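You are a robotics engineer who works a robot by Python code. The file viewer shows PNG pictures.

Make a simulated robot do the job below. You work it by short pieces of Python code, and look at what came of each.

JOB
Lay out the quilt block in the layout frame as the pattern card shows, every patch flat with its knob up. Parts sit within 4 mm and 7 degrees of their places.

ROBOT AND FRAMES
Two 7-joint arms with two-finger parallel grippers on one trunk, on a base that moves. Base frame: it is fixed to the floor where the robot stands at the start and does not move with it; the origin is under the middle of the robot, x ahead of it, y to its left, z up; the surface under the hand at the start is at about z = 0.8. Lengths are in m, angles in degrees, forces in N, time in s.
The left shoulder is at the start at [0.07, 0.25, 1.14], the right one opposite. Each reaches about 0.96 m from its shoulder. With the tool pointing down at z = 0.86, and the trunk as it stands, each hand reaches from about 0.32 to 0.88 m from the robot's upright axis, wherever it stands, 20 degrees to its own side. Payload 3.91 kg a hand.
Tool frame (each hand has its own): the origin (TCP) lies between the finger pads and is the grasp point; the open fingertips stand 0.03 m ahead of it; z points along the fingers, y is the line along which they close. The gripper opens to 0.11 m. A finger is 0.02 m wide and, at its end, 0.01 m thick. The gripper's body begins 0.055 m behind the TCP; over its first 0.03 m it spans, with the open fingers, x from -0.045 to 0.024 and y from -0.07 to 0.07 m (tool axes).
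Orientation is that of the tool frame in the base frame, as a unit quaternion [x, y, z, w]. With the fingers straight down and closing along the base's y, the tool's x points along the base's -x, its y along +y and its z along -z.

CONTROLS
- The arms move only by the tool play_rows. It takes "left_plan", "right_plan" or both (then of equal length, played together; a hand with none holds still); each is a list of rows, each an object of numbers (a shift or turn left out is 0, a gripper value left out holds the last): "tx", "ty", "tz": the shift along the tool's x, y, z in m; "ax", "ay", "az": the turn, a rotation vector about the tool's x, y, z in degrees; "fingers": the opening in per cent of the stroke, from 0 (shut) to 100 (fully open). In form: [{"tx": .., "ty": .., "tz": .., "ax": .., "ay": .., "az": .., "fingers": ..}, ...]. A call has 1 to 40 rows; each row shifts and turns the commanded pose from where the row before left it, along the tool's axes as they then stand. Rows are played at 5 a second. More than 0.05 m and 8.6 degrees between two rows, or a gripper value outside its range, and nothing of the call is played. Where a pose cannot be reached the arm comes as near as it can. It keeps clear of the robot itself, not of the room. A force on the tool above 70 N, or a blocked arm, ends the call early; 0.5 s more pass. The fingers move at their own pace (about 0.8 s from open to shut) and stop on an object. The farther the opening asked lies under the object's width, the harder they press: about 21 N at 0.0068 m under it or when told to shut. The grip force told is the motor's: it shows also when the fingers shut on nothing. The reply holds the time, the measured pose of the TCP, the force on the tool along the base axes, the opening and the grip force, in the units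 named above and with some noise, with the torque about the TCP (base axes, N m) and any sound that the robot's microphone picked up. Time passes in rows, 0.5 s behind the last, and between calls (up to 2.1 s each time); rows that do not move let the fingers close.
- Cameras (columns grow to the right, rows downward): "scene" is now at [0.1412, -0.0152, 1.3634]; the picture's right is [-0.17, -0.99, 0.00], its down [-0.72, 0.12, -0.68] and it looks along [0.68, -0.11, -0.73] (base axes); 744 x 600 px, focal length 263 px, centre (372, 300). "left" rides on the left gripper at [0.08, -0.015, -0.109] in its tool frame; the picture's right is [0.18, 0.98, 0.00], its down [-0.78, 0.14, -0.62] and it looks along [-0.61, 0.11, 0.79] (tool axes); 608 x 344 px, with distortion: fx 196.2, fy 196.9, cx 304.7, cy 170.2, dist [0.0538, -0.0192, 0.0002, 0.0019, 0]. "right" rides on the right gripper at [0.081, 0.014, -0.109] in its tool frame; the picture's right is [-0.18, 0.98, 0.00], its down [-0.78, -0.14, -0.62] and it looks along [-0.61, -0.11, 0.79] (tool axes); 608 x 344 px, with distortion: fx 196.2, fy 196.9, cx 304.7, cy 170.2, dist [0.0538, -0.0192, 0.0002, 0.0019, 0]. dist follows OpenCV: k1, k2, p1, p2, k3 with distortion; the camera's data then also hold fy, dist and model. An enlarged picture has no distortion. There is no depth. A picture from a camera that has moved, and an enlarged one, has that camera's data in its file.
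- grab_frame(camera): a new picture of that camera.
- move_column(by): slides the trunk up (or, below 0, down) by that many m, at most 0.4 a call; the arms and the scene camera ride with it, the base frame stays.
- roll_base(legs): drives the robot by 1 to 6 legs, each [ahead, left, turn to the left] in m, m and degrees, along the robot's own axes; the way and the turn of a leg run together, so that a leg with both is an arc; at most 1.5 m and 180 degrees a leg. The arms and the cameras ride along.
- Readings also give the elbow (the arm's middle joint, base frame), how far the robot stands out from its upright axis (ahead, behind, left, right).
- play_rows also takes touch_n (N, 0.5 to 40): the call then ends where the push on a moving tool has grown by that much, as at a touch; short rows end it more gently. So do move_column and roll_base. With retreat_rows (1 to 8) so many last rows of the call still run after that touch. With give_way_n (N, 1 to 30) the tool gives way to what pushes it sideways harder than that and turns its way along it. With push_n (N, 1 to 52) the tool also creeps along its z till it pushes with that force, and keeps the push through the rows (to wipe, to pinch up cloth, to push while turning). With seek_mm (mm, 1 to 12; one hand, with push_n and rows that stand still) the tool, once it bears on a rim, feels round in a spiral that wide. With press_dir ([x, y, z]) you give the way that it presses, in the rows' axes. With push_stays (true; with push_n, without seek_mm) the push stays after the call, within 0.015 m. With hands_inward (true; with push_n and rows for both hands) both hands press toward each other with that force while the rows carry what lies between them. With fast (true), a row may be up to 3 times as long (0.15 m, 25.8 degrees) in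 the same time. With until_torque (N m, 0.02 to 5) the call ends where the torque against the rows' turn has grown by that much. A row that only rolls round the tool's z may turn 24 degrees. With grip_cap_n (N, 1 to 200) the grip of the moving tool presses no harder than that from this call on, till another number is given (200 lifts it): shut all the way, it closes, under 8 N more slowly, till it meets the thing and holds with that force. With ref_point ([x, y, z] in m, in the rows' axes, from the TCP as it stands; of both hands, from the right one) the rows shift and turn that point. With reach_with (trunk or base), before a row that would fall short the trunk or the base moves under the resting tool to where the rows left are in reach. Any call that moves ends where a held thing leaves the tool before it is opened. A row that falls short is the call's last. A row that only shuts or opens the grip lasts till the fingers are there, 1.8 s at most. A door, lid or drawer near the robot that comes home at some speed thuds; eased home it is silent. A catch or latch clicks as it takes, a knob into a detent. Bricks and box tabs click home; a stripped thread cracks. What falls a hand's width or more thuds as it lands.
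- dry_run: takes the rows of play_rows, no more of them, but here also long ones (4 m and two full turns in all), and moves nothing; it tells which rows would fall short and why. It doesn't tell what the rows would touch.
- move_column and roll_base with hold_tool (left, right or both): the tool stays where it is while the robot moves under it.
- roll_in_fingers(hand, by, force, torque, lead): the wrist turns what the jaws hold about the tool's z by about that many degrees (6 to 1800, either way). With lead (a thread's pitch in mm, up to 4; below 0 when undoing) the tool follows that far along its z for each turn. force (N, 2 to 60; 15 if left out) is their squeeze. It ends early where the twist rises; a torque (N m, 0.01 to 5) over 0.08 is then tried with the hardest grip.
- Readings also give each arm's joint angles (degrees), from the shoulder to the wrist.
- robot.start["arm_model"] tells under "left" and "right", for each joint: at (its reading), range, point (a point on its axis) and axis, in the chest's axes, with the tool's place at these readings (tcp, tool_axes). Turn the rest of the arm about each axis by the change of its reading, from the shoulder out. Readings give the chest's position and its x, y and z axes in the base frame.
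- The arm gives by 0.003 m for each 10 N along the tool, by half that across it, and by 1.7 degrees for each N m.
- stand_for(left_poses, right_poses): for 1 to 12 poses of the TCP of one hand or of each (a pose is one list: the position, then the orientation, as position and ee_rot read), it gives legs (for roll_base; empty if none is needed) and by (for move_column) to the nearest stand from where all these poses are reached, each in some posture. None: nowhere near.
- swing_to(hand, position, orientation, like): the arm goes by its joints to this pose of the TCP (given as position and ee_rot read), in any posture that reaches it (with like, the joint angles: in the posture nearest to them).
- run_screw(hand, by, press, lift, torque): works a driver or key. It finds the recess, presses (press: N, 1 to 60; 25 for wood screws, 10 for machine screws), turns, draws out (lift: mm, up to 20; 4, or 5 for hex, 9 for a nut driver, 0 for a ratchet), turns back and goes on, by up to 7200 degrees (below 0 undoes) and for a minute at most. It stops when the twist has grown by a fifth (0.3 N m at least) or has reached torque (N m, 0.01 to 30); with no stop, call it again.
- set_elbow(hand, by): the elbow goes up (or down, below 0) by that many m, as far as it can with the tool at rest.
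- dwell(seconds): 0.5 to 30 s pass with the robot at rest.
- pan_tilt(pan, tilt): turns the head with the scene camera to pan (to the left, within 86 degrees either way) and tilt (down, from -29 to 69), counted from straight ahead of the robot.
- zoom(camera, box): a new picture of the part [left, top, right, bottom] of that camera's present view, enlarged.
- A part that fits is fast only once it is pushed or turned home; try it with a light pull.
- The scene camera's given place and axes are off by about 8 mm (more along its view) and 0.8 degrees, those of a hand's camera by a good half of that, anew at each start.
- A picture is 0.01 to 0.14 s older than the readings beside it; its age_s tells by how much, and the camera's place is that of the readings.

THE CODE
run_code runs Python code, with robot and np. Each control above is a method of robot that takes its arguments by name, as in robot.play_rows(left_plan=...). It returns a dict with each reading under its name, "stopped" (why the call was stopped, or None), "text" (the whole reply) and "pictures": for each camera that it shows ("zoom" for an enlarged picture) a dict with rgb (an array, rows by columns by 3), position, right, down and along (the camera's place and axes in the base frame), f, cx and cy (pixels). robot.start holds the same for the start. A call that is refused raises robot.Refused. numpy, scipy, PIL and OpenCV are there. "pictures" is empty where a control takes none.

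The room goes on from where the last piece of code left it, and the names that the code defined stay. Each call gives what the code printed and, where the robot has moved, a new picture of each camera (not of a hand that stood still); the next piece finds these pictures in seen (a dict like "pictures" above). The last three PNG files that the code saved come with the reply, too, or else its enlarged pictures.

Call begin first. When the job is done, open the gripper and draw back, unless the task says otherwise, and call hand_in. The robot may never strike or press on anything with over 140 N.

Request:
begin()

```text
The code runs in /workdir/runs/start0.
t: 0.0
left_position: [0.551, 0.1925, 1.1188]
left_ee_rot: [-0.001, 1.0, 0.0, -0.001]
left_force: [0.0, -0.3, -0.4]
left_torque: [-0.03, 0.0, 0.03]
left_opening: 0.1099
left_grasp_force: 0.1
left_joint angles: [90.4, 39.2, -64.1, 103.3, 96.6, -115.2, 65.6]
left_elbow: [0.3914, 0.4887, 1.1513]
right_position: [0.4724, -0.2901, 1.0924]
right_ee_rot: [-0.001, 1.0, -0.001, 0.0]
right_force: [0.1, 0.0, -0.6]
right_torque: [-0.03, 0.0, 0.0]
right_opening: 0.11
right_grasp_force: 0.0
right_joint angles: [83.3, 57.5, -57.3, 119.2, -79.6, 115.2, -117.0]
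right_elbow: [0.2982, -0.5758, 1.1245]
trunk travel left (down, up): [-0.575, 0.365]
robot x, y, heading: [0.0027, 0.0027, -0.1]
stands out: [0.605, 0.29, 0.571, 0.661]
chest position: [0.005, -0.0007, 1.1393]
chest axes: [[1.0, 0.0, -0.0038], [0.0, 1.0, 0.0004], [0.0038, -0.0004, 1.0]]
head pan, tilt: [-9.6, 46.6]
at 0 s; pictures: scene, right, left
```

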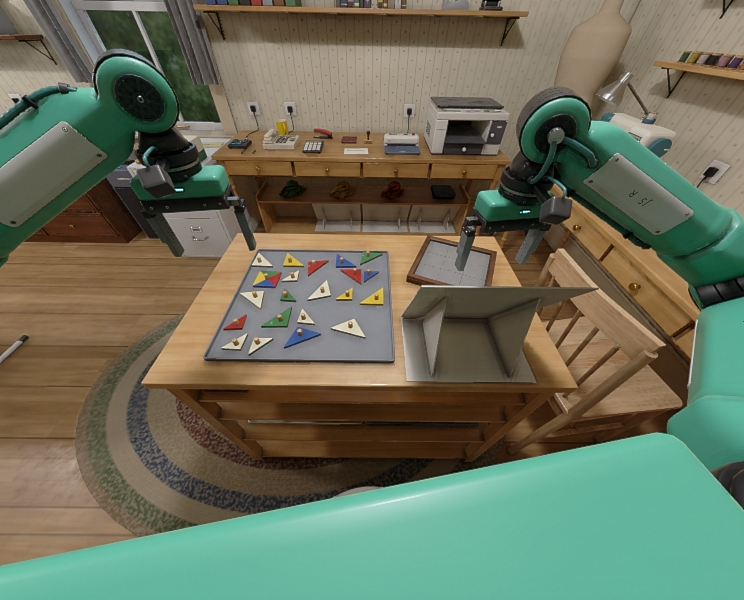

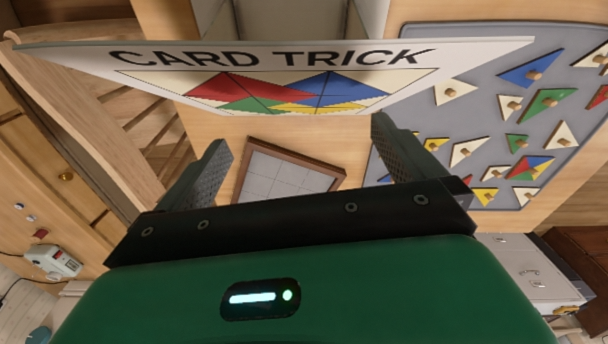

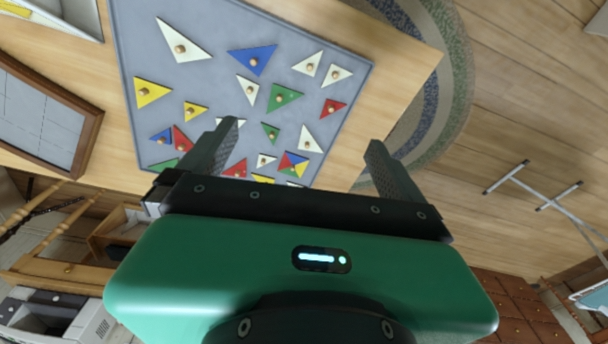

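```python
import numpy as np, cv2
from PIL import Image
def save(p,name):
    Image.fromarray(p['rgb'] if isinstance(p,dict) else p).save(name)
r=robot.zoom(camera='scene',box=[190,225,410,385]); save(r['pictures']['zoom'],'a.png'); print(r['text'])
print({k:v for k,v in r['pictures']['zoom'].items() if k!='rgb'}, r['pictures']['zoom']['rgb'].shape)
r=robot.zoom(camera='scene',box=[390,225,610,395]); save(r['pictures']['zoom'],'b.png')
r=robot.zoom(camera='right',box=[90,20,460,220]); save(r['pictures']['zoom'],'c.png')
print(robot.start.keys()); print(robot.start['arm_model'])
for k in robot.start['pictures']: print(k,{a:b for a,b in robot.start['pictures'][k].items() if a!='rgb'})
```

```text
3.38 times; it has an f, cx and cy of its own
{'position': array([ 0.1412, -0.0152,  1.3634]), 'right': array([-1.672e-01, -9.859e-01,  2.000e-04]), 'down': array([-0.7186,  0.1217, -0.6847]), 'along': array([ 0.6751, -0.1146, -0.7288]), 'f': 890.6, 'cx': 615.5, 'cy': 283.1, 'age_s': 0.105} (600, 744, 3)
dict_keys(['stopped', 'text', 't', 'left_position', 'left_ee_rot', 'left_force', 'left_torque', 'left_opening', 'left_grasp_force', 'left_joint angles', 'left_elbow', 'right_position', 'right_ee_rot', 'right_force', 'right_torque', 'right_opening', 'right_grasp_force', 'right_joint angles', 'right_elbow', 'trunk travel left (down, up)', 'robot x, y, heading', 'stands out', 'chest position', 'chest axes', 'head pan, tilt', 'pictures', 'arm_model'])
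{'left': {'at': [90.4, 39.21, -64.13, 103.28, 96.61, -115.24, 65.6], 'range': [[-66.0, 170.0], [-23.0, 147.0], [-147.0, 147.0], [2.0, 144.0], [-164.0, 164.0], [-115.0, 115.0], [-172.0, 172.0]], 'point': [[0.0657, 0.1749, 0.0005], [0.0657, 0.2505, 0.0005], [0.1587, 0.3263, 0.0014], [0.3869, 0.4894, 0.0125], [0.4485, 0.401, 0.0655], [0.5418, 0.1938, 0.1735], [0.5422, 0.1937, 0.1185]], 'axis': [[0.0, -1.0, 0.0004], [-0.0107, 0.0004, 0.9999], [-0.7748, -0.6321, -0.008], [0.2854, -0.3385, -0.8966], [-0.371, 0.8236, -0.429], [-0.9107, -0.4131, -0.0056], [-0.0064, 0.0004, 1.0]], 'slides': [False, False, False, False, False, False, False], 'tcp': [0.543, 0.1937, -0.0165], 'tool_axes': [[-1.0, -0.0001, -0.0064], [-0.0001, 1.0, -0.0004], [0.0064, -0.0004, -1.0]]}, 'right': {'at': [83.27, 57.48, -57.29, 119.23, -79.56, 115.18, -116.99], 'range': [[-66.0, 170.0], [-23.0, 147.0], [-147.0, 147.0], [2.0, 144.0], [-164.0, 164.0], [-115.0, 115.0], [-172.0, 172.0]], 'point': [[0.0657, -0.1739, 0.0007], [0.0657, -0.2495, 0.0007], [0.1298, -0.3507, -0.0066], [0.2946, -0.5778, -0.0144], [0.3597, -0.4926, 0.0396], [0.4623, -0.2896, 0.1472], [0.4627, -0.2896, 0.0922]], 'axis': [[0.0, -1.0, 0.0004], [-0.1134, -0.0004, -0.9935], [0.5341, -0.8433, -0.0606], [-0.3572, -0.2901, 0.8878], [0.4078, 0.8067, 0.4277], [-0.8911, 0.4538, -0.0061], [0.0066, -0.0006, -1.0]], 'slides': [False, False, False, False, False, False, False], 'tcp': [0.4636, -0.2897, -0.0428], 'tool_axes': [[-1.0, 0.0, -0.0066], [0.0, 1.0, -0.0006], [0.0066, -0.0006, -1.0]]}}
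scene {'position': array([ 0.1412, -0.0152,  1.3634]), 'right': array([-1.672e-01, -9.859e-01,  2.000e-04]), 'down': array([-0.7186,  0.1217, -0.6847]), 'along': array([ 0.6751, -0.1146, -0.7288]), 'f': 263.3, 'cx': 372.0, 'cy': 300.0, 'age_s': 0.105}
right {'position': array([ 0.3908, -0.2762,  1.2021]), 'right': array([0.1772, 0.9842, 0.0016]), 'down': array([ 0.7765, -0.1407,  0.6142]), 'along': array([ 0.6047, -0.1077, -0.7891]), 'f': 196.2, 'cx': 304.7, 'cy': 170.2, 'fy': 196.9, 'dist': array([ 0.0538, -0.0192,  0.0002,  0.0019,  0.    ]), 'model': 'radial', 'age_s': 0.109}
left {'position': array([0.4729, 0.178 , 1.2265]), 'right': array([-0.1794,  0.9838,  0.0018]), 'down': array([0.7761, 0.1404, 0.6147]), 'along': array([ 0.6045,  0.1116, -0.7888]), 'f': 196.2, 'cx': 304.7, 'cy': 170.2, 'fy': 196.9, 'dist': array([ 0.0538, -0.0192,  0.0002,  0.0019,  0.    ]), 'model': 'radial', 'age_s': 0.103}
at 0 s; pictures: a.png, b.png, c.png
```

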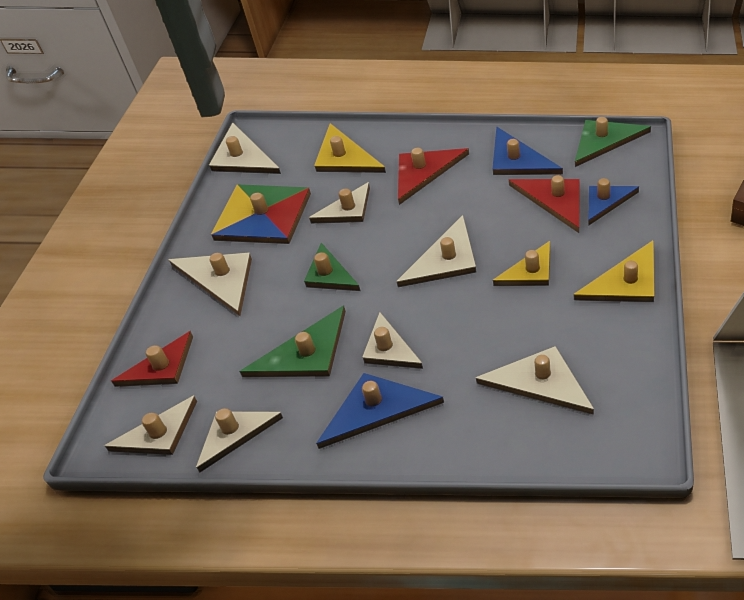

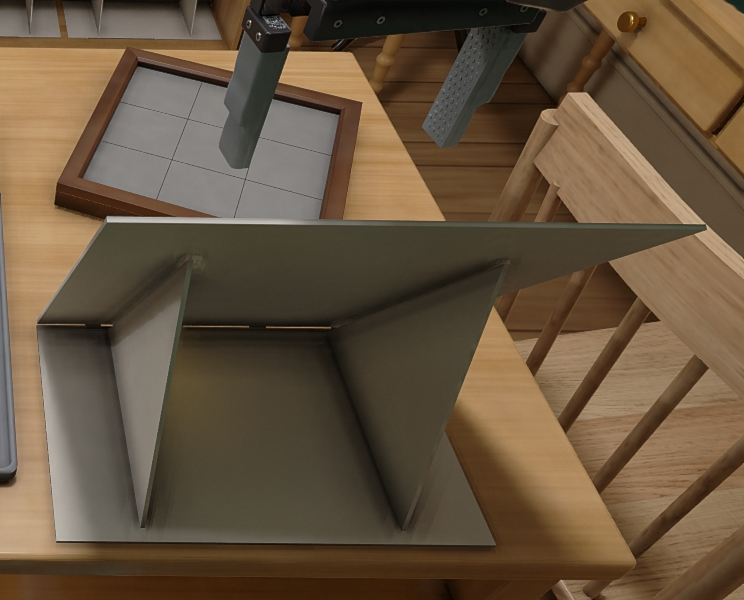

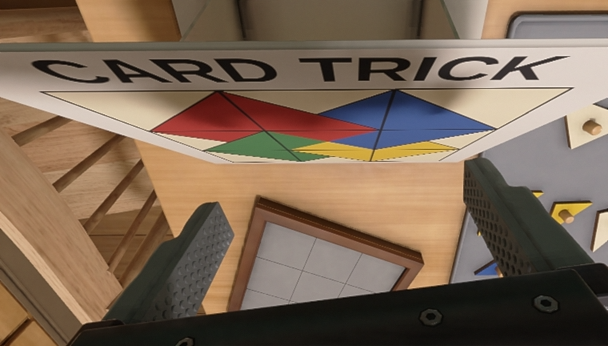

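```python
from scipy.spatial.transform import Rotation as Rot
def ray(p,u,v):
    uv=np.stack([np.atleast_1d(u),np.atleast_1d(v)],-1).astype(float)
    if 'dist' in p and p['dist'] is not None:
        K=np.array([[p['f'],0,p['cx']],[0,p.get('fy',p['f']),p['cy']],[0,0,1]])
        n=cv2.undistortPointsIter(uv.reshape(-1,1,2),K,np.array(p['dist']),None,None,(3,50,1e-9)).reshape(-1,2) if hasattr(cv2,'undistortPointsIter') else cv2.undistortPoints(uv.reshape(-1,1,2),K,np.array(p['dist'])).reshape(-1,2)
    else:
        n=np.stack([(uv[:,0]-p['cx'])/p['f'],(uv[:,1]-p['cy'])/p.get('fy',p['f'])],-1)
    d=n[:,:1]*np.array(p['right'])+n[:,1:]*np.array(p['down'])+np.array(p['along'])
    return d
def hit(p,u,v,z):
    d=ray(p,u,v); o=np.array(p['position'])
    t=(z-o[2])/d[:,2]
    return (o+t[:,None]*d).squeeze()
def proj(p,X):
    X=np.atleast_2d(X)-np.array(p['position'])
    c=np.stack([X@np.array(p['right']),X@np.array(p['down']),X@np.array(p['along'])],-1)
    x=c[:,0]/c[:,2]; y=c[:,1]/c[:,2]
    if 'dist' in p and p['dist'] is not None:
        k1,k2,p1,p2,k3=p['dist']; r2=x*x+y*y; f=1+k1*r2+k2*r2*r2+k3*r2**3
        x,y=x*f+2*p1*x*y+p2*(r2+2*x*x), y*f+p1*(r2+2*y*y)+2*p2*x*y
    return np.stack([p['f']*x+p['cx'],p.get('fy',p['f'])*y+p['cy']],-1)
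S=robot.start['pictures']['scene']
np.set_printoptions(precision=4,suppress=True,linewidth=150)
for n,(u,v) in dict(tFL=(143,384),tFR=(578,388),tBL=(238,234),tBR=(494,237),trayFL=(205,360),trayFR=(394,363),trayBL=(258,250),trayBR=(388,252),frBL=(428,238),frBR=(496,253),frFL=(406,282),cardFL=(406,380),cardFR=(536,382),cardBL=(402,317)).items():
    print(n,hit(S,u,v,0.8))
def tri(obs):
    A=np.zeros((3,3));b=np.zeros(3)
    for p,u,v in obs:
        d=ray(p,u,v)[0]; d/=np.linalg.norm(d); M=np.eye(3)-np.outer(d,d); A+=M; b+=M@p['position']
    return np.linalg.solve(A,b)
R0=robot.start['pictures']['right'];L0=robot.start['pictures']['left']
print('card top',tri([(S,421,286),(R0,535,37)]),tri([(S,598,288),(R0,14,42)]))
print('tray corner',tri([(S,205,359),(L0,374,63)]))
import time
```

```text
tFL [0.4928 0.4497 0.8   ]
tFR [ 0.3201 -0.5126  0.8   ]
tBL [1.0919 0.3454 0.8   ]
tBR [ 0.9088 -0.6142  0.8   ]
trayFL [0.5343 0.3276 0.8   ]
trayFR [ 0.45   -0.1211  0.8   ]
trayBL [0.9728 0.2568 0.8   ]
trayBR [ 0.8837 -0.1987  0.8   ]
frBL [ 0.9441 -0.3656  0.8   ]
frBR [ 0.8144 -0.5732  0.8   ]
frFL [ 0.7217 -0.2219  0.8   ]
cardFL [ 0.4029 -0.1384  0.8   ]
cardFR [ 0.3489 -0.4284  0.8   ]
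cardBL [ 0.5856 -0.1749  0.8   ]
card top [ 0.429  -0.1468  1.0657] [ 0.3751 -0.4204  1.0782]
tray corner [0.519  0.3129 0.8258]
at 0 s; pictures: none, as the robot has not moved
```

```python
last=robot.start
def upd(r):
    global last
    if 'left_position' in r: last=r
    if r.get('stopped'): print('STOPPED:',r['stopped'])
    return r
def pose(h): return np.array(last[h+'_position']),Rot.from_quat(last[h+'_ee_rot'])
RD=Rot.from_quat([0,1,0,0])
def down(yaw): return Rot.from_euler('z',yaw,degrees=True)*RD
def yaw_of(R):
    y=R.as_matrix()[:,1]; return np.degrees(np.arctan2(-y[0],y[1]))
def rows_between(p0,R0,p1,R1,step=0.04,astep=8.0,n=None,rv=None):
    if rv is None: rv=(R1*R0.inv()).as_rotvec()
    if n is None: n=int(max(1,np.ceil(np.linalg.norm(p1-p0)/step),np.ceil(np.degrees(np.linalg.norm(rv))/astep)))
    rows=[];R=R0
    for i in range(n):
        dp=R.inv().apply((p1-p0)/n); dr=np.degrees(R.inv().apply(rv/n))
        rows.append(dict(tx=float(dp[0]),ty=float(dp[1]),tz=float(dp[2]),ax=float(dr[0]),ay=float(dr[1]),az=float(dr[2])))
        R=Rot.from_rotvec(rv/n)*R
    return rows
def brief(h):
    p,R=pose(h); print(h,p,'yaw %.1f'%yaw_of(R),'z-axis',R.as_matrix()[:,2],'F',last[h+'_force'],'open',last[h+'_opening'],'gf',last[h+'_grasp_force'],'q',last[h+'_joint angles'],'elbow',last[h+'_elbow'])
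r=upd(robot.move_column(by=0.2)); print(r['text'])
```

```text
t: 3.1
left_position: [0.5526, 0.1933, 1.3193]
left_ee_rot: [-0.001, 1.0, 0.001, -0.002]
left_force: [-0.2, 0.3, -0.3]
left_torque: [0.01, 0.01, -0.01]
left_opening: 0.1099
left_grasp_force: 0.0
left_joint angles: [90.8, 39.3, -64.4, 103.2, 96.9, -115.2, 65.6]
left_elbow: [0.3898, 0.489, 1.3471]
right_position: [0.4728, -0.2915, 1.292]
right_ee_rot: [-0.001, 1.0, -0.001, 0.0]
right_force: [0.5, -0.1, -0.2]
right_torque: [-0.01, -0.02, -0.01]
right_opening: 0.11
right_grasp_force: 0.1
right_joint angles: [83.5, 57.5, -57.4, 119.1, -79.3, 115.2, -117.1]
right_elbow: [0.298, -0.5798, 1.3223]
trunk travel left (down, up): [-0.775, 0.165]
robot x, y, heading: [0.0027, 0.0027, -0.1]
stands out: [0.606, 0.29, 0.571, 0.662]
chest position: [0.0041, -0.0014, 1.337]
chest axes: [[1.0, 0.0, -0.0041], [0.0, 1.0, 0.0004], [0.0041, -0.0004, 1.0]]
head pan, tilt: [-9.6, 46.6]
at 3 s; pictures: scene, right, left
```

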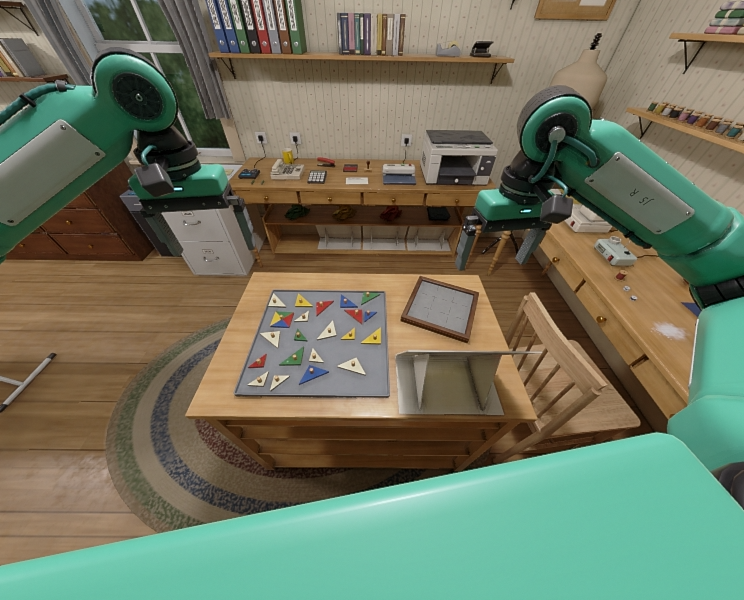

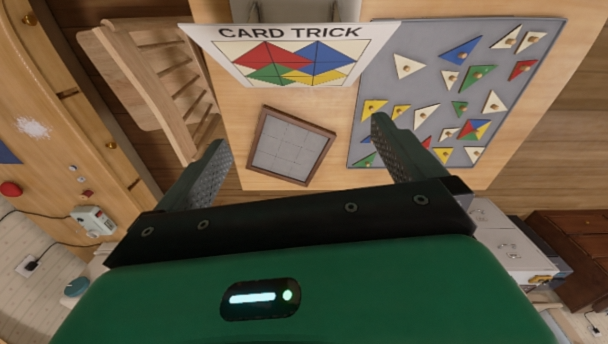

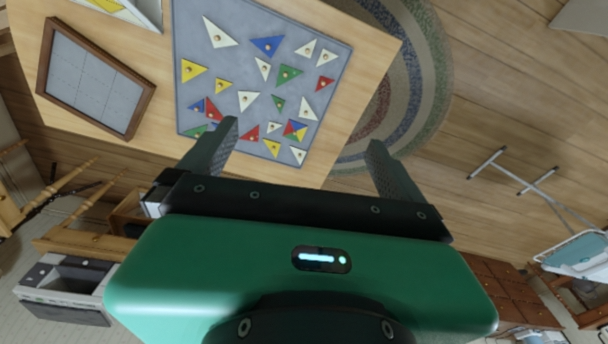

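```python
S1=seen['scene'];R1=seen['right'];L1=seen['left']
r=robot.zoom(camera='right',box=[170,10,410,146]); save(r['pictures']['zoom'],'a.png')
r=robot.zoom(camera='scene',box=[380,255,504,355]); save(r['pictures']['zoom'],'b.png')
p,R=pose('right')
for yaw in [170,-170,90,-90]:
  rows=rows_between(p,R,np.array([0.70,-0.33,1.15]),down(yaw),n=1)
  print(yaw,robot.dry_run(right_plan=rows)['text'])
print(tri([(S,205,359),(S1,235,394)]),tri([(S,394,362),(S1,389,397)]),tri([(S,428,237),(S1,417,277)]))
print(hit(S1,350,252,0))
```

```text
170 right hand would fall short: row 1 (row 1: joint 7 at its end (1 is at the shoulder); short by 0.197 m and 124.0 degrees; another posture of the arm reaches the last pose; with reach_with the robot looks for a place from which the rows are in reach)
-170 every row is in reach
90 right hand would fall short: row 1 (row 1: joint 7 at its end (1 is at the shoulder); short by 0.148 m and 49.0 degrees; another posture of the arm reaches the last pose; with reach_with the robot looks for a place from which the rows are in reach)
-90 every row is in reach
[0.5413 0.3328 0.7935] [ 0.4481 -0.1189  0.8089] [ 0.9181 -0.3451  0.8255]
[ 2.2611 -0.1559  0.    ]
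at 3 s; pictures: scene, a.png, b.png
```

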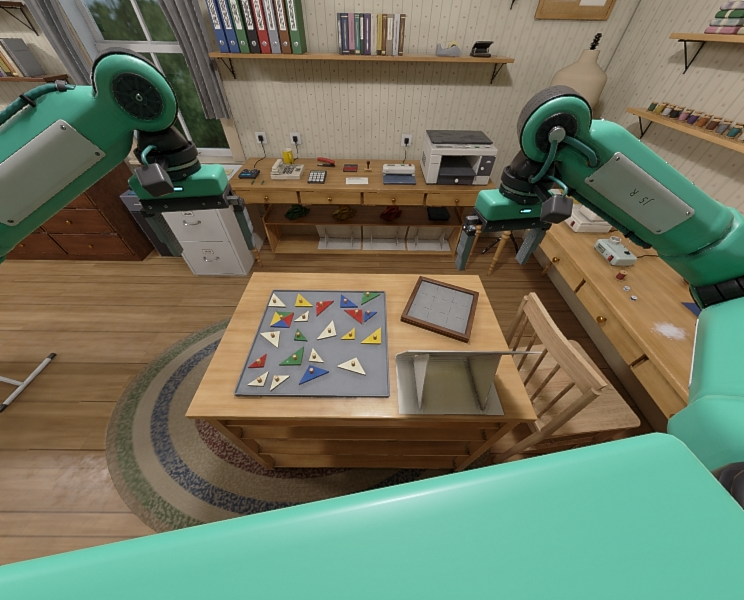

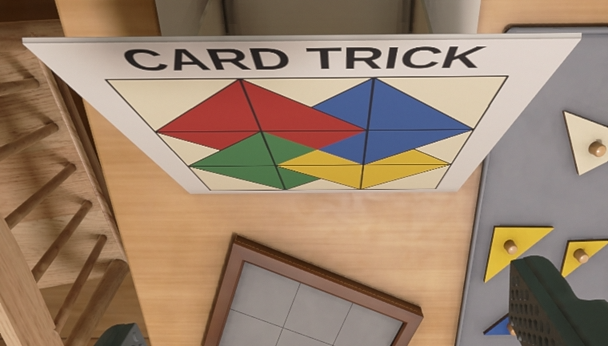

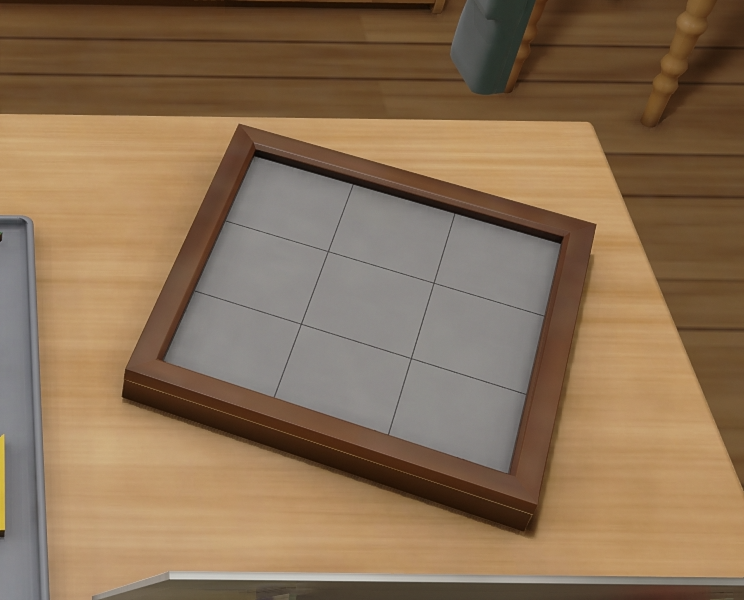

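```python
def play(h,rows,**kw):
    r=None
    for i in range(0,len(rows),40):
        r=upd(robot.play_rows(**{h+'_plan':rows[i:i+40]},**kw))
        if r.get('stopped'): break
    return r
def goto(h,p1,R1,step=0.04,astep=8.0,rv=None,**kw):
    p,R=pose(h)
    return play(h,rows_between(p,R,np.array(p1,float),R1,step,astep,rv=rv),**kw)
p,R=pose('right')
r=goto('right',[0.68,-0.33,1.22],down(-80)); brief('right')
r=goto('right',[0.70,-0.35,1.08],down(-179)); brief('right'); print(r['text'])
```

```text
right [ 0.6782 -0.3292  1.2228] yaw -80.0 z-axis [-0.0018  0.0041 -1.    ] F [1.0, -0.3, 0.0] open 0.11 gf 0.0 q [84.4, 45.3, -73.3, 81.6, -95.8, 101.6, -64.9] elbow [0.3651, -0.5191, 1.3431]
right [ 0.7004 -0.3499  1.078 ] yaw -179.1 z-axis [ 0.002 -0.002 -1.   ] F [-0.2, 0.5, -0.8] open 0.11 gf 0.1 q [71.3, 43.4, -72.3, 74.6, -104.5, 90.4, 28.0] elbow [0.3607, -0.5102, 1.2719]
t: 9.6
left_position: [0.552, 0.1922, 1.3184]
left_ee_rot: [-0.001, 1.0, 0.001, -0.001]
left_force: [0.5, -0.7, 0.0]
left_torque: [0.01, 0.01, -0.01]
left_opening: 0.1099
left_grasp_force: 0.1
left_joint angles: [86.2, 39.2, -62.1, 105.0, 93.7, -115.4, 65.8]
left_elbow: [0.3943, 0.4904, 1.3537]
right_position: [0.7004, -0.3499, 1.078]
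right_ee_rot: [1.0, 0.008, 0.001, 0.001]
right_force: [-0.2, 0.5, -0.8]
right_torque: [0.03, 0.0, -0.02]
right_opening: 0.11
right_grasp_force: 0.1
right_joint angles: [71.3, 43.4, -72.3, 74.6, -104.5, 90.4, 28.0]
right_elbow: [0.3607, -0.5102, 1.2719]
right joints allow a turn about the tool's z of: [150.0, -200.0]
trunk travel left (down, up): [-0.792, 0.148]
robot x, y, heading: [0.0027, 0.0027, -0.1]
stands out: [0.806, 0.29, 0.572, 0.591]
chest position: [0.0057, 0.0008, 1.3633]
chest axes: [[1.0, 0.0, -0.0044], [0.0, 1.0, 0.0005], [0.0044, -0.0005, 1.0]]
head pan, tilt: [-9.6, 46.6]
at 10 s; pictures: scene, right
```

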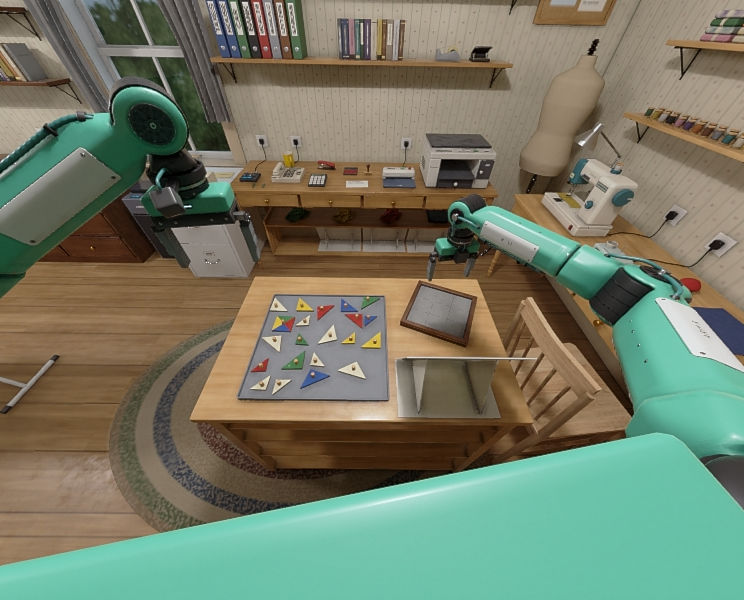

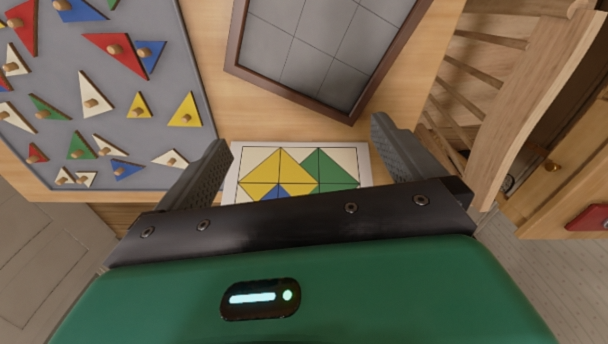

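```python
R2=seen['right']
Rt=Rot.from_euler('y',18,degrees=True)*down(-180)
print(Rt.as_matrix()[:,2])
p,R=pose('right')
print(robot.dry_run(right_plan=rows_between(p,R,np.array([0.60,-0.33,1.17]),Rt))['text'])
r=goto('right',[0.60,-0.33,1.17],Rt); brief('right')
```

```text
[-0.309   0.     -0.9511]
every row is in reach
right [ 0.6007 -0.3295  1.1728] yaw -179.6 z-axis [-0.3081 -0.0029 -0.9513] F [0.8, -0.1, -0.1] open 0.11 gf 0.0 q [84.1, 48.6, -81.2, 86.4, -83.0, 108.2, 39.3] elbow [0.3493, -0.5386, 1.3299]
at 11 s; pictures: scene, right
```

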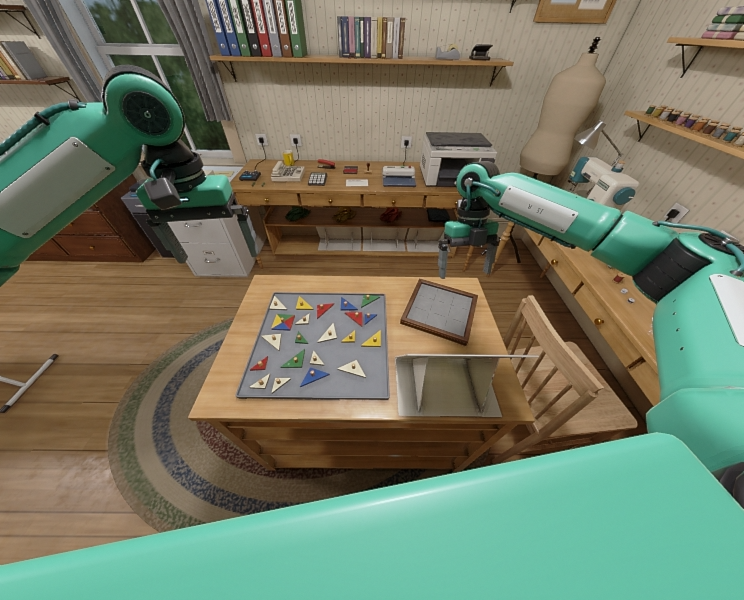

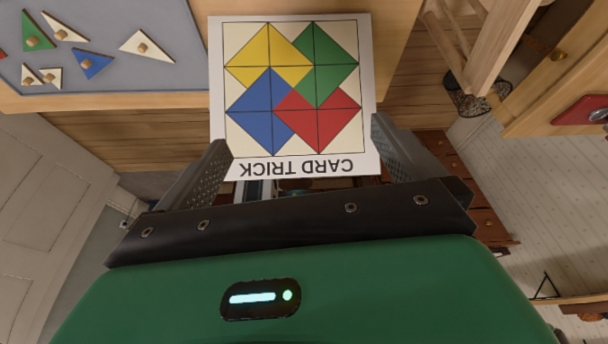

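```python
r=robot.zoom(camera='right',box=[130,5,460,190]); Zc=r['pictures']['zoom']
im=np.rot90(Zc['rgb'],2).copy(); im=cv2.resize(im,None,fx=2,fy=2,interpolation=cv2.INTER_CUBIC); save(im,'card.png')
R3=seen['right']
```

```text
at 11 s; pictures: card.png
```

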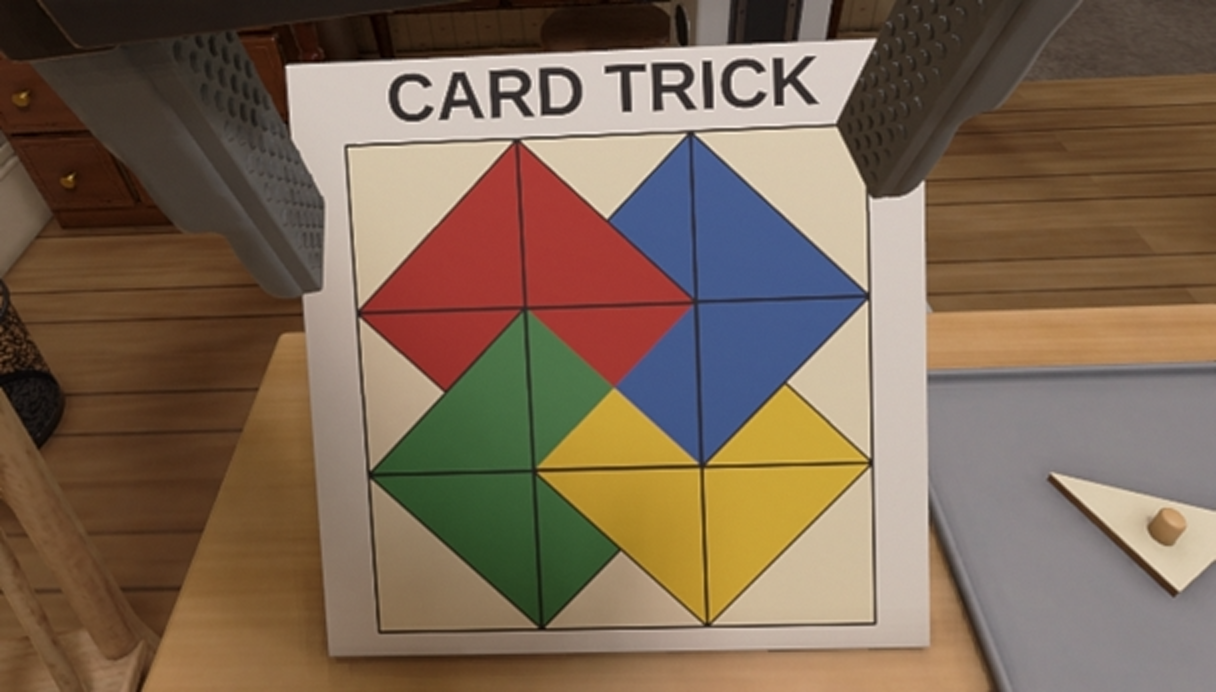

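```python
r=goto('right',[0.60,-0.30,1.25],down(-100)); 
r=goto('right',[0.48,-0.25,1.25],down(-10)); brief('right')
r=goto('left',[0.48,0.22,1.25],down(0)); brief('left')
views={}
for pan,tilt in [(50,45),(85,45),(10,30)]:
    r=upd(robot.pan_tilt(pan=pan,tilt=tilt)); 
    g=robot.grab_frame(camera='scene')['pictures']['scene']; views[pan]=g; save(g,f'v{pan}.png')
print(r['text'])
```

```text
right [ 0.48   -0.2487  1.2513] yaw -10.1 z-axis [ 0.0002  0.002  -1.    ] F [0.1, 0.1, 0.1] open 0.11 gf 0.1 q [92.4, 56.0, -76.9, 120.9, -81.2, 102.1, -104.0] elbow [0.31, -0.5702, 1.3622]
left [0.4784 0.2216 1.2498] yaw 0.1 z-axis [-0.002 -0.    -1.   ] F [0.5, 0.3, 0.5] open 0.1099 gf 0.1 q [91.1, 51.6, -75.2, 120.6, 98.6, -103.1, 70.0] elbow [0.3319, 0.5491, 1.3536]
t: 22.3
left_position: [0.4782, 0.2214, 1.2503]
left_ee_rot: [-0.001, 1.0, 0.0, -0.001]
left_force: [0.8, -0.1, -0.2]
left_torque: [-0.01, 0.01, 0.0]
left_opening: 0.1099
left_grasp_force: 0.1
left_joint angles: [91.1, 51.6, -75.1, 120.6, 98.7, -103.2, 70.0]
left_elbow: [0.3319, 0.5491, 1.3536]
right_position: [0.4802, -0.2486, 1.2513]
right_ee_rot: [0.09, 0.996, 0.0, 0.0]
right_force: [0.4, 0.7, -0.3]
right_torque: [-0.03, -0.04, -0.01]
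right_opening: 0.11
right_grasp_force: 0.0
right_joint angles: [91.8, 55.8, -76.0, 120.7, -81.2, 102.7, -103.8]
right_elbow: [0.3113, -0.5703, 1.358]
trunk travel left (down, up): [-0.78, 0.16]
robot x, y, heading: [0.0027, 0.0027, -0.1]
stands out: [0.532, 0.29, 0.627, 0.645]
chest position: [0.0059, -0.0005, 1.3447]
chest axes: [[1.0, 0.0, -0.0036], [0.0, 1.0, 0.0001], [0.0036, -0.0001, 1.0]]
head pan, tilt: [10.1, 30.0]
at 22 s; pictures: scene, right, left, v50.png, v85.png, v10.png
```

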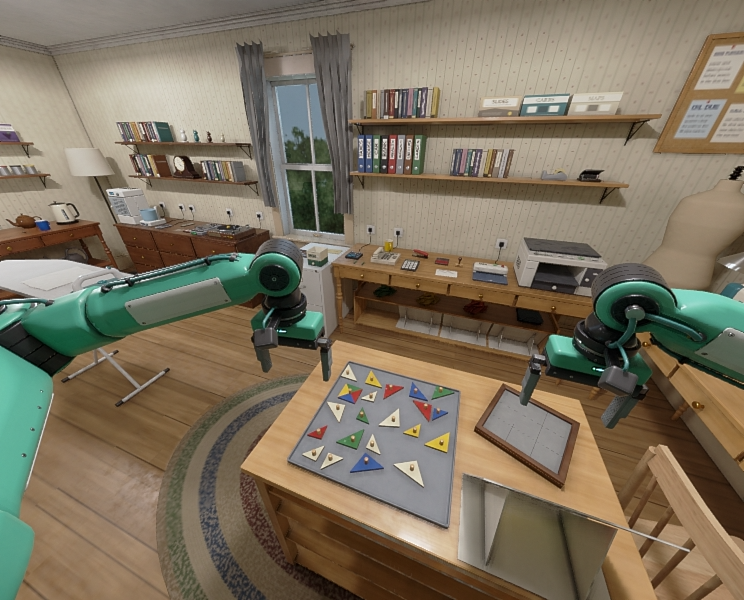

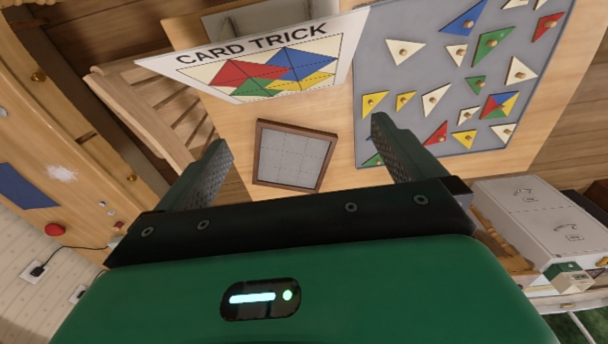

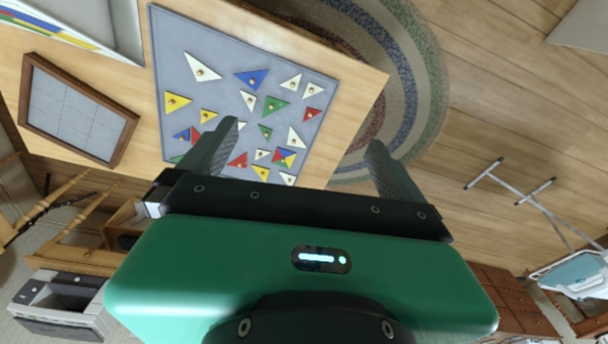

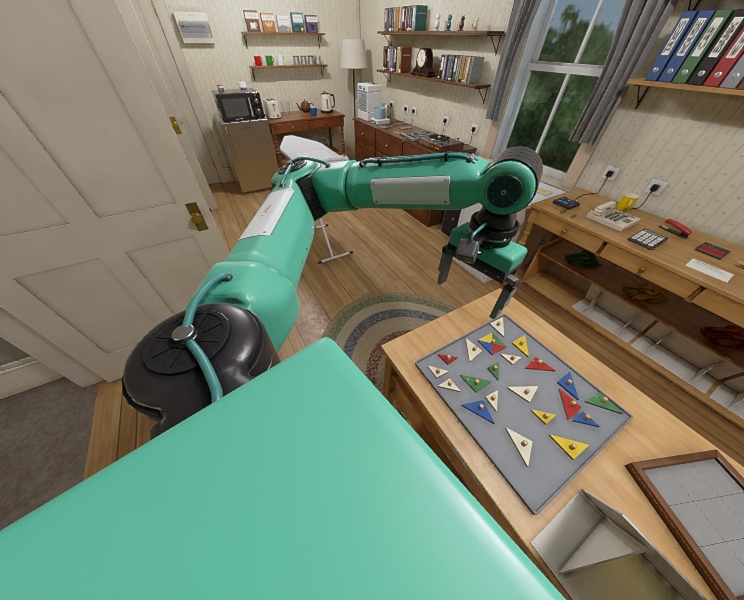

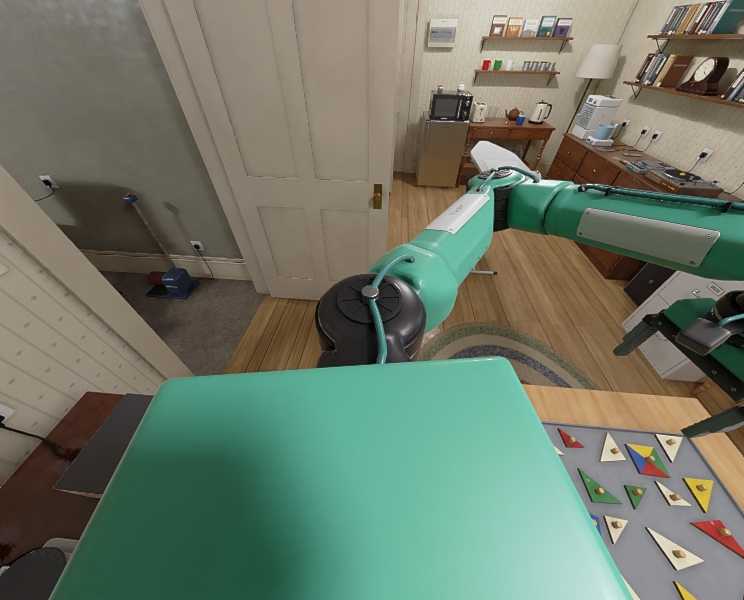

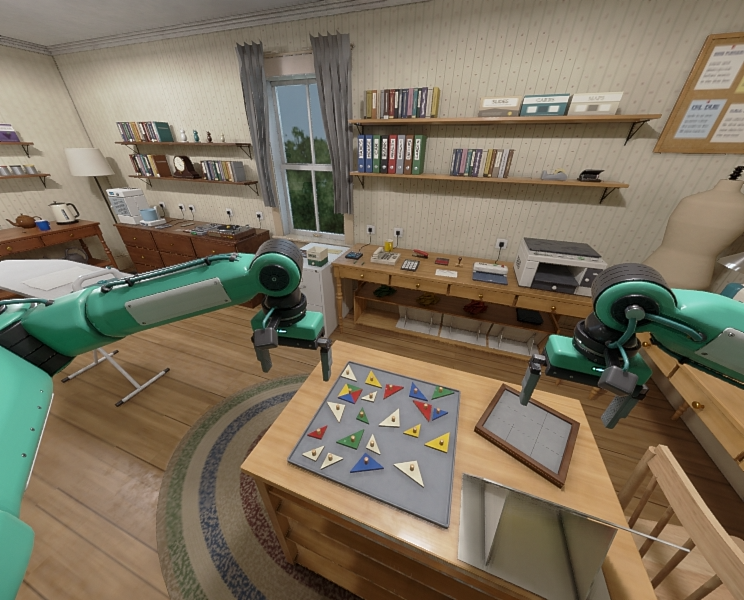

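```python
v=views
print('door bottom',hit(v[85],270,297,0),hit(v[85],318,300,0),'handle',hit(v[85],385,200,1.0), hit(v[50],215,215,1.0), tri([(v[85],378,197),(v[50],196,216)]))
print('iron feet',hit(v[10],131,397,0),hit(v[10],167,370,0),hit(v[10],64,381,0),hit(v[10],116,351,0),hit(v[50],321,263,0),hit(v[50],352,252,0))
print('iron board',hit(v[10],128,275,0.88),hit(v[10],0,290,0.88))
print('cabinet',hit(S1,193,275,0),hit(S1,247,277,0),hit(S1,253,262,0))
print('sideboard top',hit(S1,236,194,0.76),hit(S1,490,198,0.76), tri([(S,214,159),(S1,232,191)]), 'legs',hit(S1,270,252,0),hit(S1,452,254,0))
print('right desk',hit(S1,545,245,0.76),hit(S1,688,400,0.76), hit(S1,492,272,0))
print('left-behind desk',hit(v[85],88,393,0.76),hit(v[85],152,396,0.76))
print('table',hit(S1,186,416,0.8),hit(S1,537,421,0.8),hit(S1,253,272,0.8),hit(S1,479,275,0.8))
print('table base',hit(S1,265,470,0),hit(S1,455,470,0))
# stand-for test from this side
q=down(0).as_quat().tolist()
print(robot.stand_for(right_poses=[[0.90,-0.38,0.85]+q,[0.8,-0.53,0.85]+q,[0.74,-0.26,0.85]+q])['text'])
```

```text
door bottom [-0.6721  1.7642  0.    ] [-0.2612  1.6909  0.    ] handle [0.2341 1.3441 1.    ] [0.2835 1.3749 1.    ] [0.2098 1.4043 0.9984]
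iron feet [1.142 2.001 0.   ] [1.4242 1.9669 0.    ] [1.1799 2.6685 0.    ] [1.5473 2.6182 0.    ] [1.0614 1.9777 0.    ] [1.4045 1.9297 0.    ]
iron board [1.4066 1.8424 0.88  ] [1.1034 2.3746 0.88  ]
cabinet [2.1566 1.2638 0.    ] [2.0484 0.7844 0.    ] [2.2583 0.7611 0.    ]
sideboard top [1.9988 0.5955 0.76  ] [ 1.6607 -1.0586  0.76  ] [1.9107 0.598  0.8146] legs [2.3921 0.6181 0.    ] [ 2.0635 -1.1311  0.    ]
right desk [ 1.1208 -1.0931  0.76  ] [ 0.3055 -1.03    0.76  ] [ 1.7492 -1.3883  0.    ]
left-behind desk [-0.8204  0.554   0.76  ] [-0.6087  0.5253  0.76  ]
table [0.4942 0.4542 0.8   ] [ 0.3173 -0.509   0.8   ] [1.1017 0.3537 0.8   ] [ 0.9168 -0.6196  0.8   ]
table base [ 0.514   0.4709 -0.    ] [ 0.3531 -0.4778  0.    ]
legs: [[0.075, -0.075, 0.0], [0.0, 0.0, 30.0]]
by: -0.2
at 22 s; pictures: scene
```

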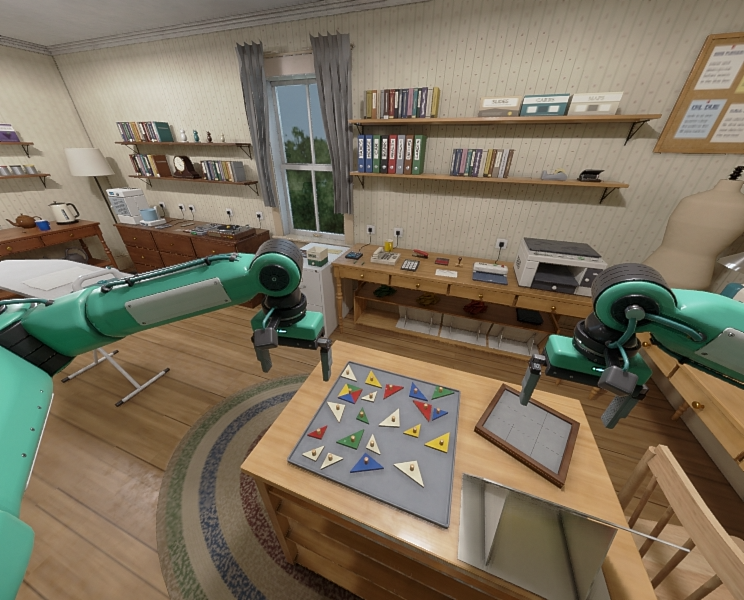

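```python
r=goto('left',[0.42,0.30,1.22],down(-90)); 
r=goto('left',[0.34,0.33,1.18],down(-170)); brief('left')
```

```text
left [0.3408 0.3296 1.1803] yaw -170.0 z-axis [-0.0022  0.0018 -1.    ] F [0.3, 0.4, 0.5] open 0.1099 gf 0.1 q [76.1, 81.7, -68.0, 143.6, 95.5, -96.6, -108.0] elbow [0.1456, 0.6446, 1.3281]
at 28 s; pictures: scene, left
```

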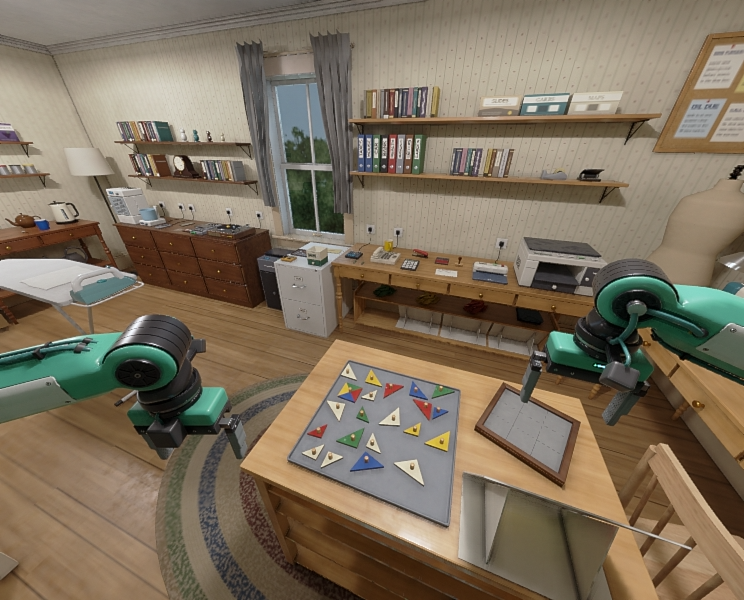

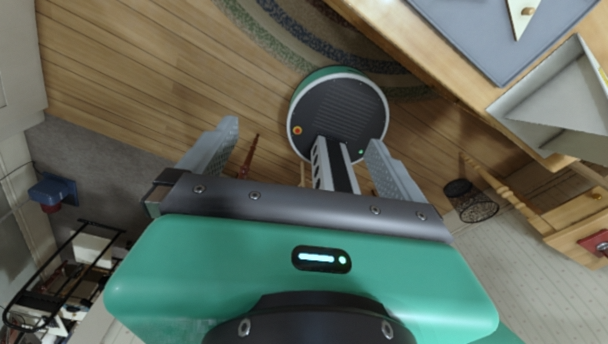

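```python
r=goto('left',[0.46,0.22,1.25],down(-90)); 
r=goto('right',[0.46,-0.22,1.25],down(-90)); 
TH=np.radians(-10.4); EA=np.array([np.cos(TH),np.sin(TH)]); EB=np.array([-np.sin(TH),np.cos(TH)])
def ab(p): p=np.array(p)[...,:2]; return np.stack([p@EA,p@EB],-1)
def xy(a,b): return a*EA+b*EB
def wrap(a): return (a+180)%360-180
def base(): 
    x,y,h=last['robot x, y, heading']; return np.r_[ab([x,y]),wrap(h-np.degrees(TH))]
def drive(a,b,h,**kw):
    x,y,h0=last['robot x, y, heading']; d=xy(a,b)-[x,y]; c,s=np.cos(np.radians(h0)),np.sin(np.radians(h0))
    leg=[float(c*d[0]+s*d[1]),float(-s*d[0]+c*d[1]),float(wrap(h+np.degrees(TH)-h0))]
    r=upd(robot.roll_base(legs=[leg],**kw)); print(np.round(leg,3),'->',base()); return r
r=drive(0.0,0.5,-10); print(r['text'])
r=upd(robot.pan_tilt(pan=50,tilt=40))
```

```text
[  0.087   0.489 -20.3  ] -> [  0.0861   0.4894 -10.4   ]
t: 37.4
left_position: [0.6803, 0.508, 1.2506]
left_ee_rot: [0.82, 0.572, 0.001, 0.001]
left_force: [-0.1, 0.5, -0.8]
left_torque: [-0.02, 0.01, 0.02]
left_opening: 0.1099
left_grasp_force: 0.0
left_joint angles: [92.2, 52.8, -75.0, 123.9, 100.2, -103.0, -17.2]
left_elbow: [0.6744, 0.8707, 1.3557]
right_position: [0.5255, 0.0958, 1.2509]
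right_ee_rot: [0.823, 0.568, -0.001, 0.0]
right_force: [0.2, -0.1, 0.2]
right_torque: [-0.01, 0.02, -0.02]
right_opening: 0.11
right_grasp_force: 0.1
right_joint angles: [94.7, 53.0, -78.0, 123.5, -78.9, 101.5, -18.1]
right_elbow: [0.2795, -0.1735, 1.3661]
trunk travel left (down, up): [-0.775, 0.165]
robot x, y, heading: [0.173, 0.4658, -20.8]
stands out: [0.531, 0.29, 0.633, 0.631]
chest position: [0.1761, 0.4631, 1.3396]
chest axes: [[0.9355, -0.3534, -0.0036], [0.3534, 0.9355, -0.0006], [0.0036, -0.0008, 1.0]]
head pan, tilt: [10.1, 30.0]
at 39 s; pictures: scene, right, left
```

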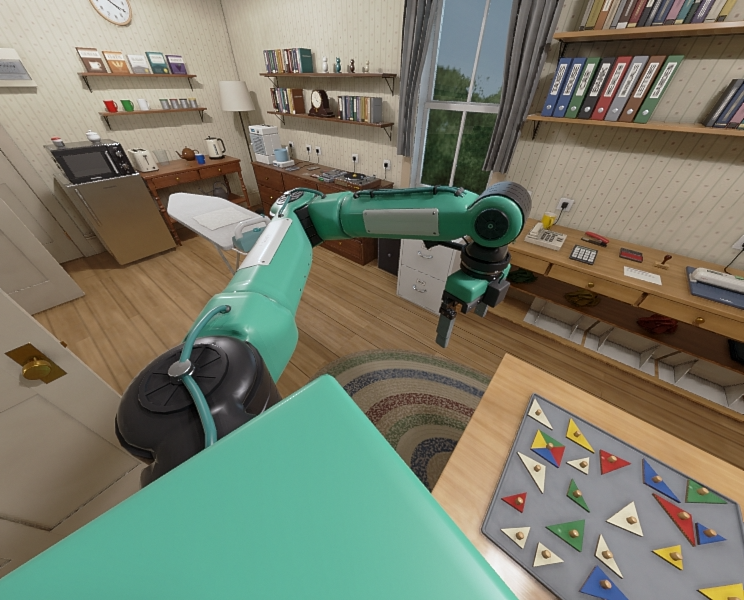

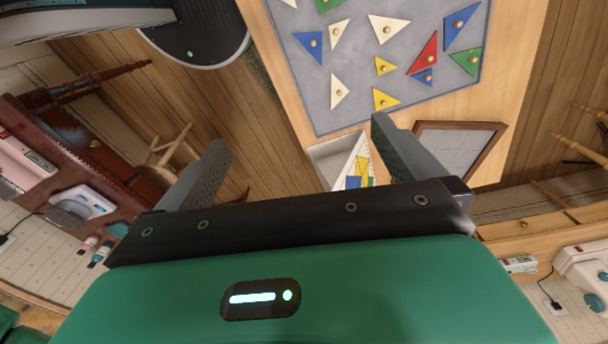

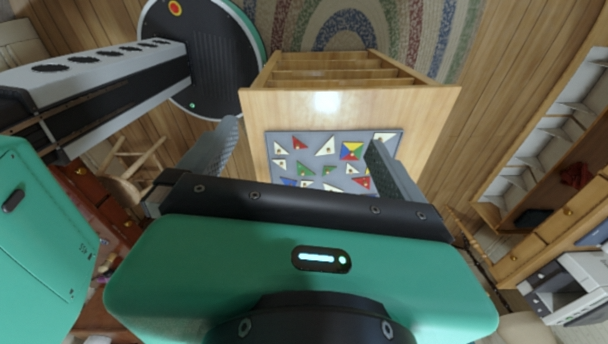

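```python
def drive(a,b,h,**kw):
    x,y,h0=last['robot x, y, heading']; d=xy(a,b)-[x,y]; th=wrap(h+np.degrees(TH)-h0); t=np.radians(th)
    an=np.radians(h0)+t/2; c,s=np.cos(an),np.sin(an); k=1/np.sinc(t/2/np.pi)
    leg=[float(k*(c*d[0]+s*d[1])),float(k*(-s*d[0]+c*d[1])),float(th)]
    r=upd(robot.roll_base(legs=[leg],**kw)); print(np.round(leg,3),'->',base()); return r
r=drive(0.10,0.82,-40)
if not r['stopped']: r=drive(0.50,1.0,-80)
if not r['stopped']: r=drive(0.95,1.0,-100)
r=upd(robot.pan_tilt(pan=25,tilt=45))
```

```text
[ -0.13    0.309 -29.6  ] -> [  0.0992   0.8151 -39.6   ]
[  0.043   0.449 -40.4  ] -> [  0.5002   1.0002 -79.8   ]
[  0.001   0.452 -20.2  ] -> [   0.9563    0.9987 -100.1   ]
at 49 s; pictures: scene, right, left
```

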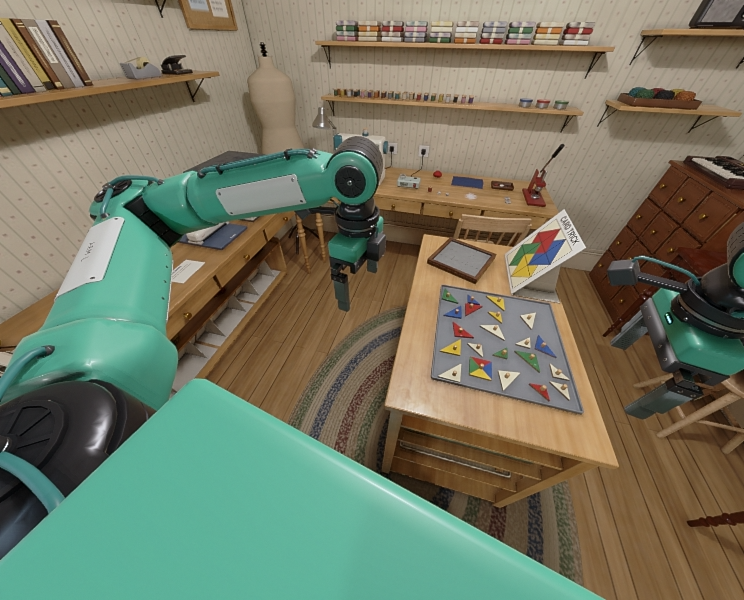

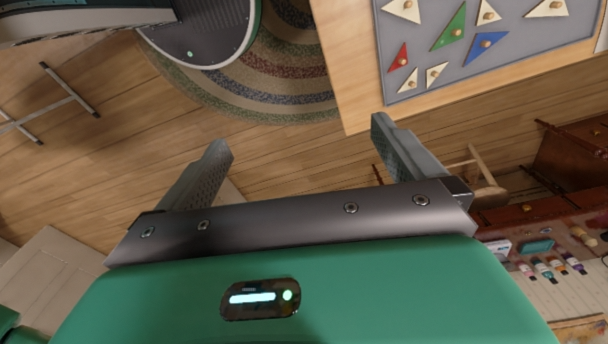

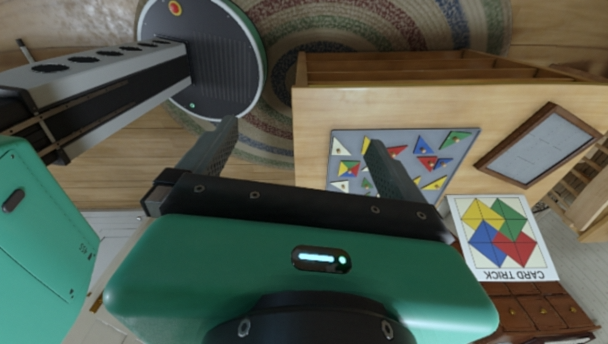

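```python
S2=seen['scene'];L2=seen['left']
print('table corner',ab(hit(S2,385,406,0.8)),ab(hit(S2,423,235,0.8)),ab(hit(S2,618,467,0.8)),ab(hit(L2,292,87,0.8)))
print('table foot',ab(hit(S2,382,472,0)))
print('sideboard floor',ab(hit(S2,285,272,0)),ab(hit(S2,205,378,0)), ab(hit(S2,307,271,0)))
for z in (0.72,0.76,0.8): print(z,'top edge',ab(hit(S2,172,310,z)),ab(hit(S2,272,217,z)),'knob',ab(hit(S2,189,316,z-0.06)))
r=upd(robot.pan_tilt(pan=85,tilt=35))
```

```text
table corner [1.0171 0.5382] [ 1.031  -0.4294] [0.4167 0.536 ] [1.0223 0.5407]
table foot [1.0062 0.5343]
sideboard floor [ 2.2646 -0.7903] [2.2376 0.327 ] [ 2.0712 -0.8577]
0.72 top edge [2.0186 0.335 ] [ 2.0314 -0.5287] knob [1.9885 0.3083]
0.76 top edge [1.9689 0.3599] [ 1.9811 -0.463 ] knob [1.9434 0.3327]
0.8 top edge [1.9192 0.3848] [ 1.9308 -0.3973] knob [1.8984 0.3571]
at 50 s; pictures: scene
```

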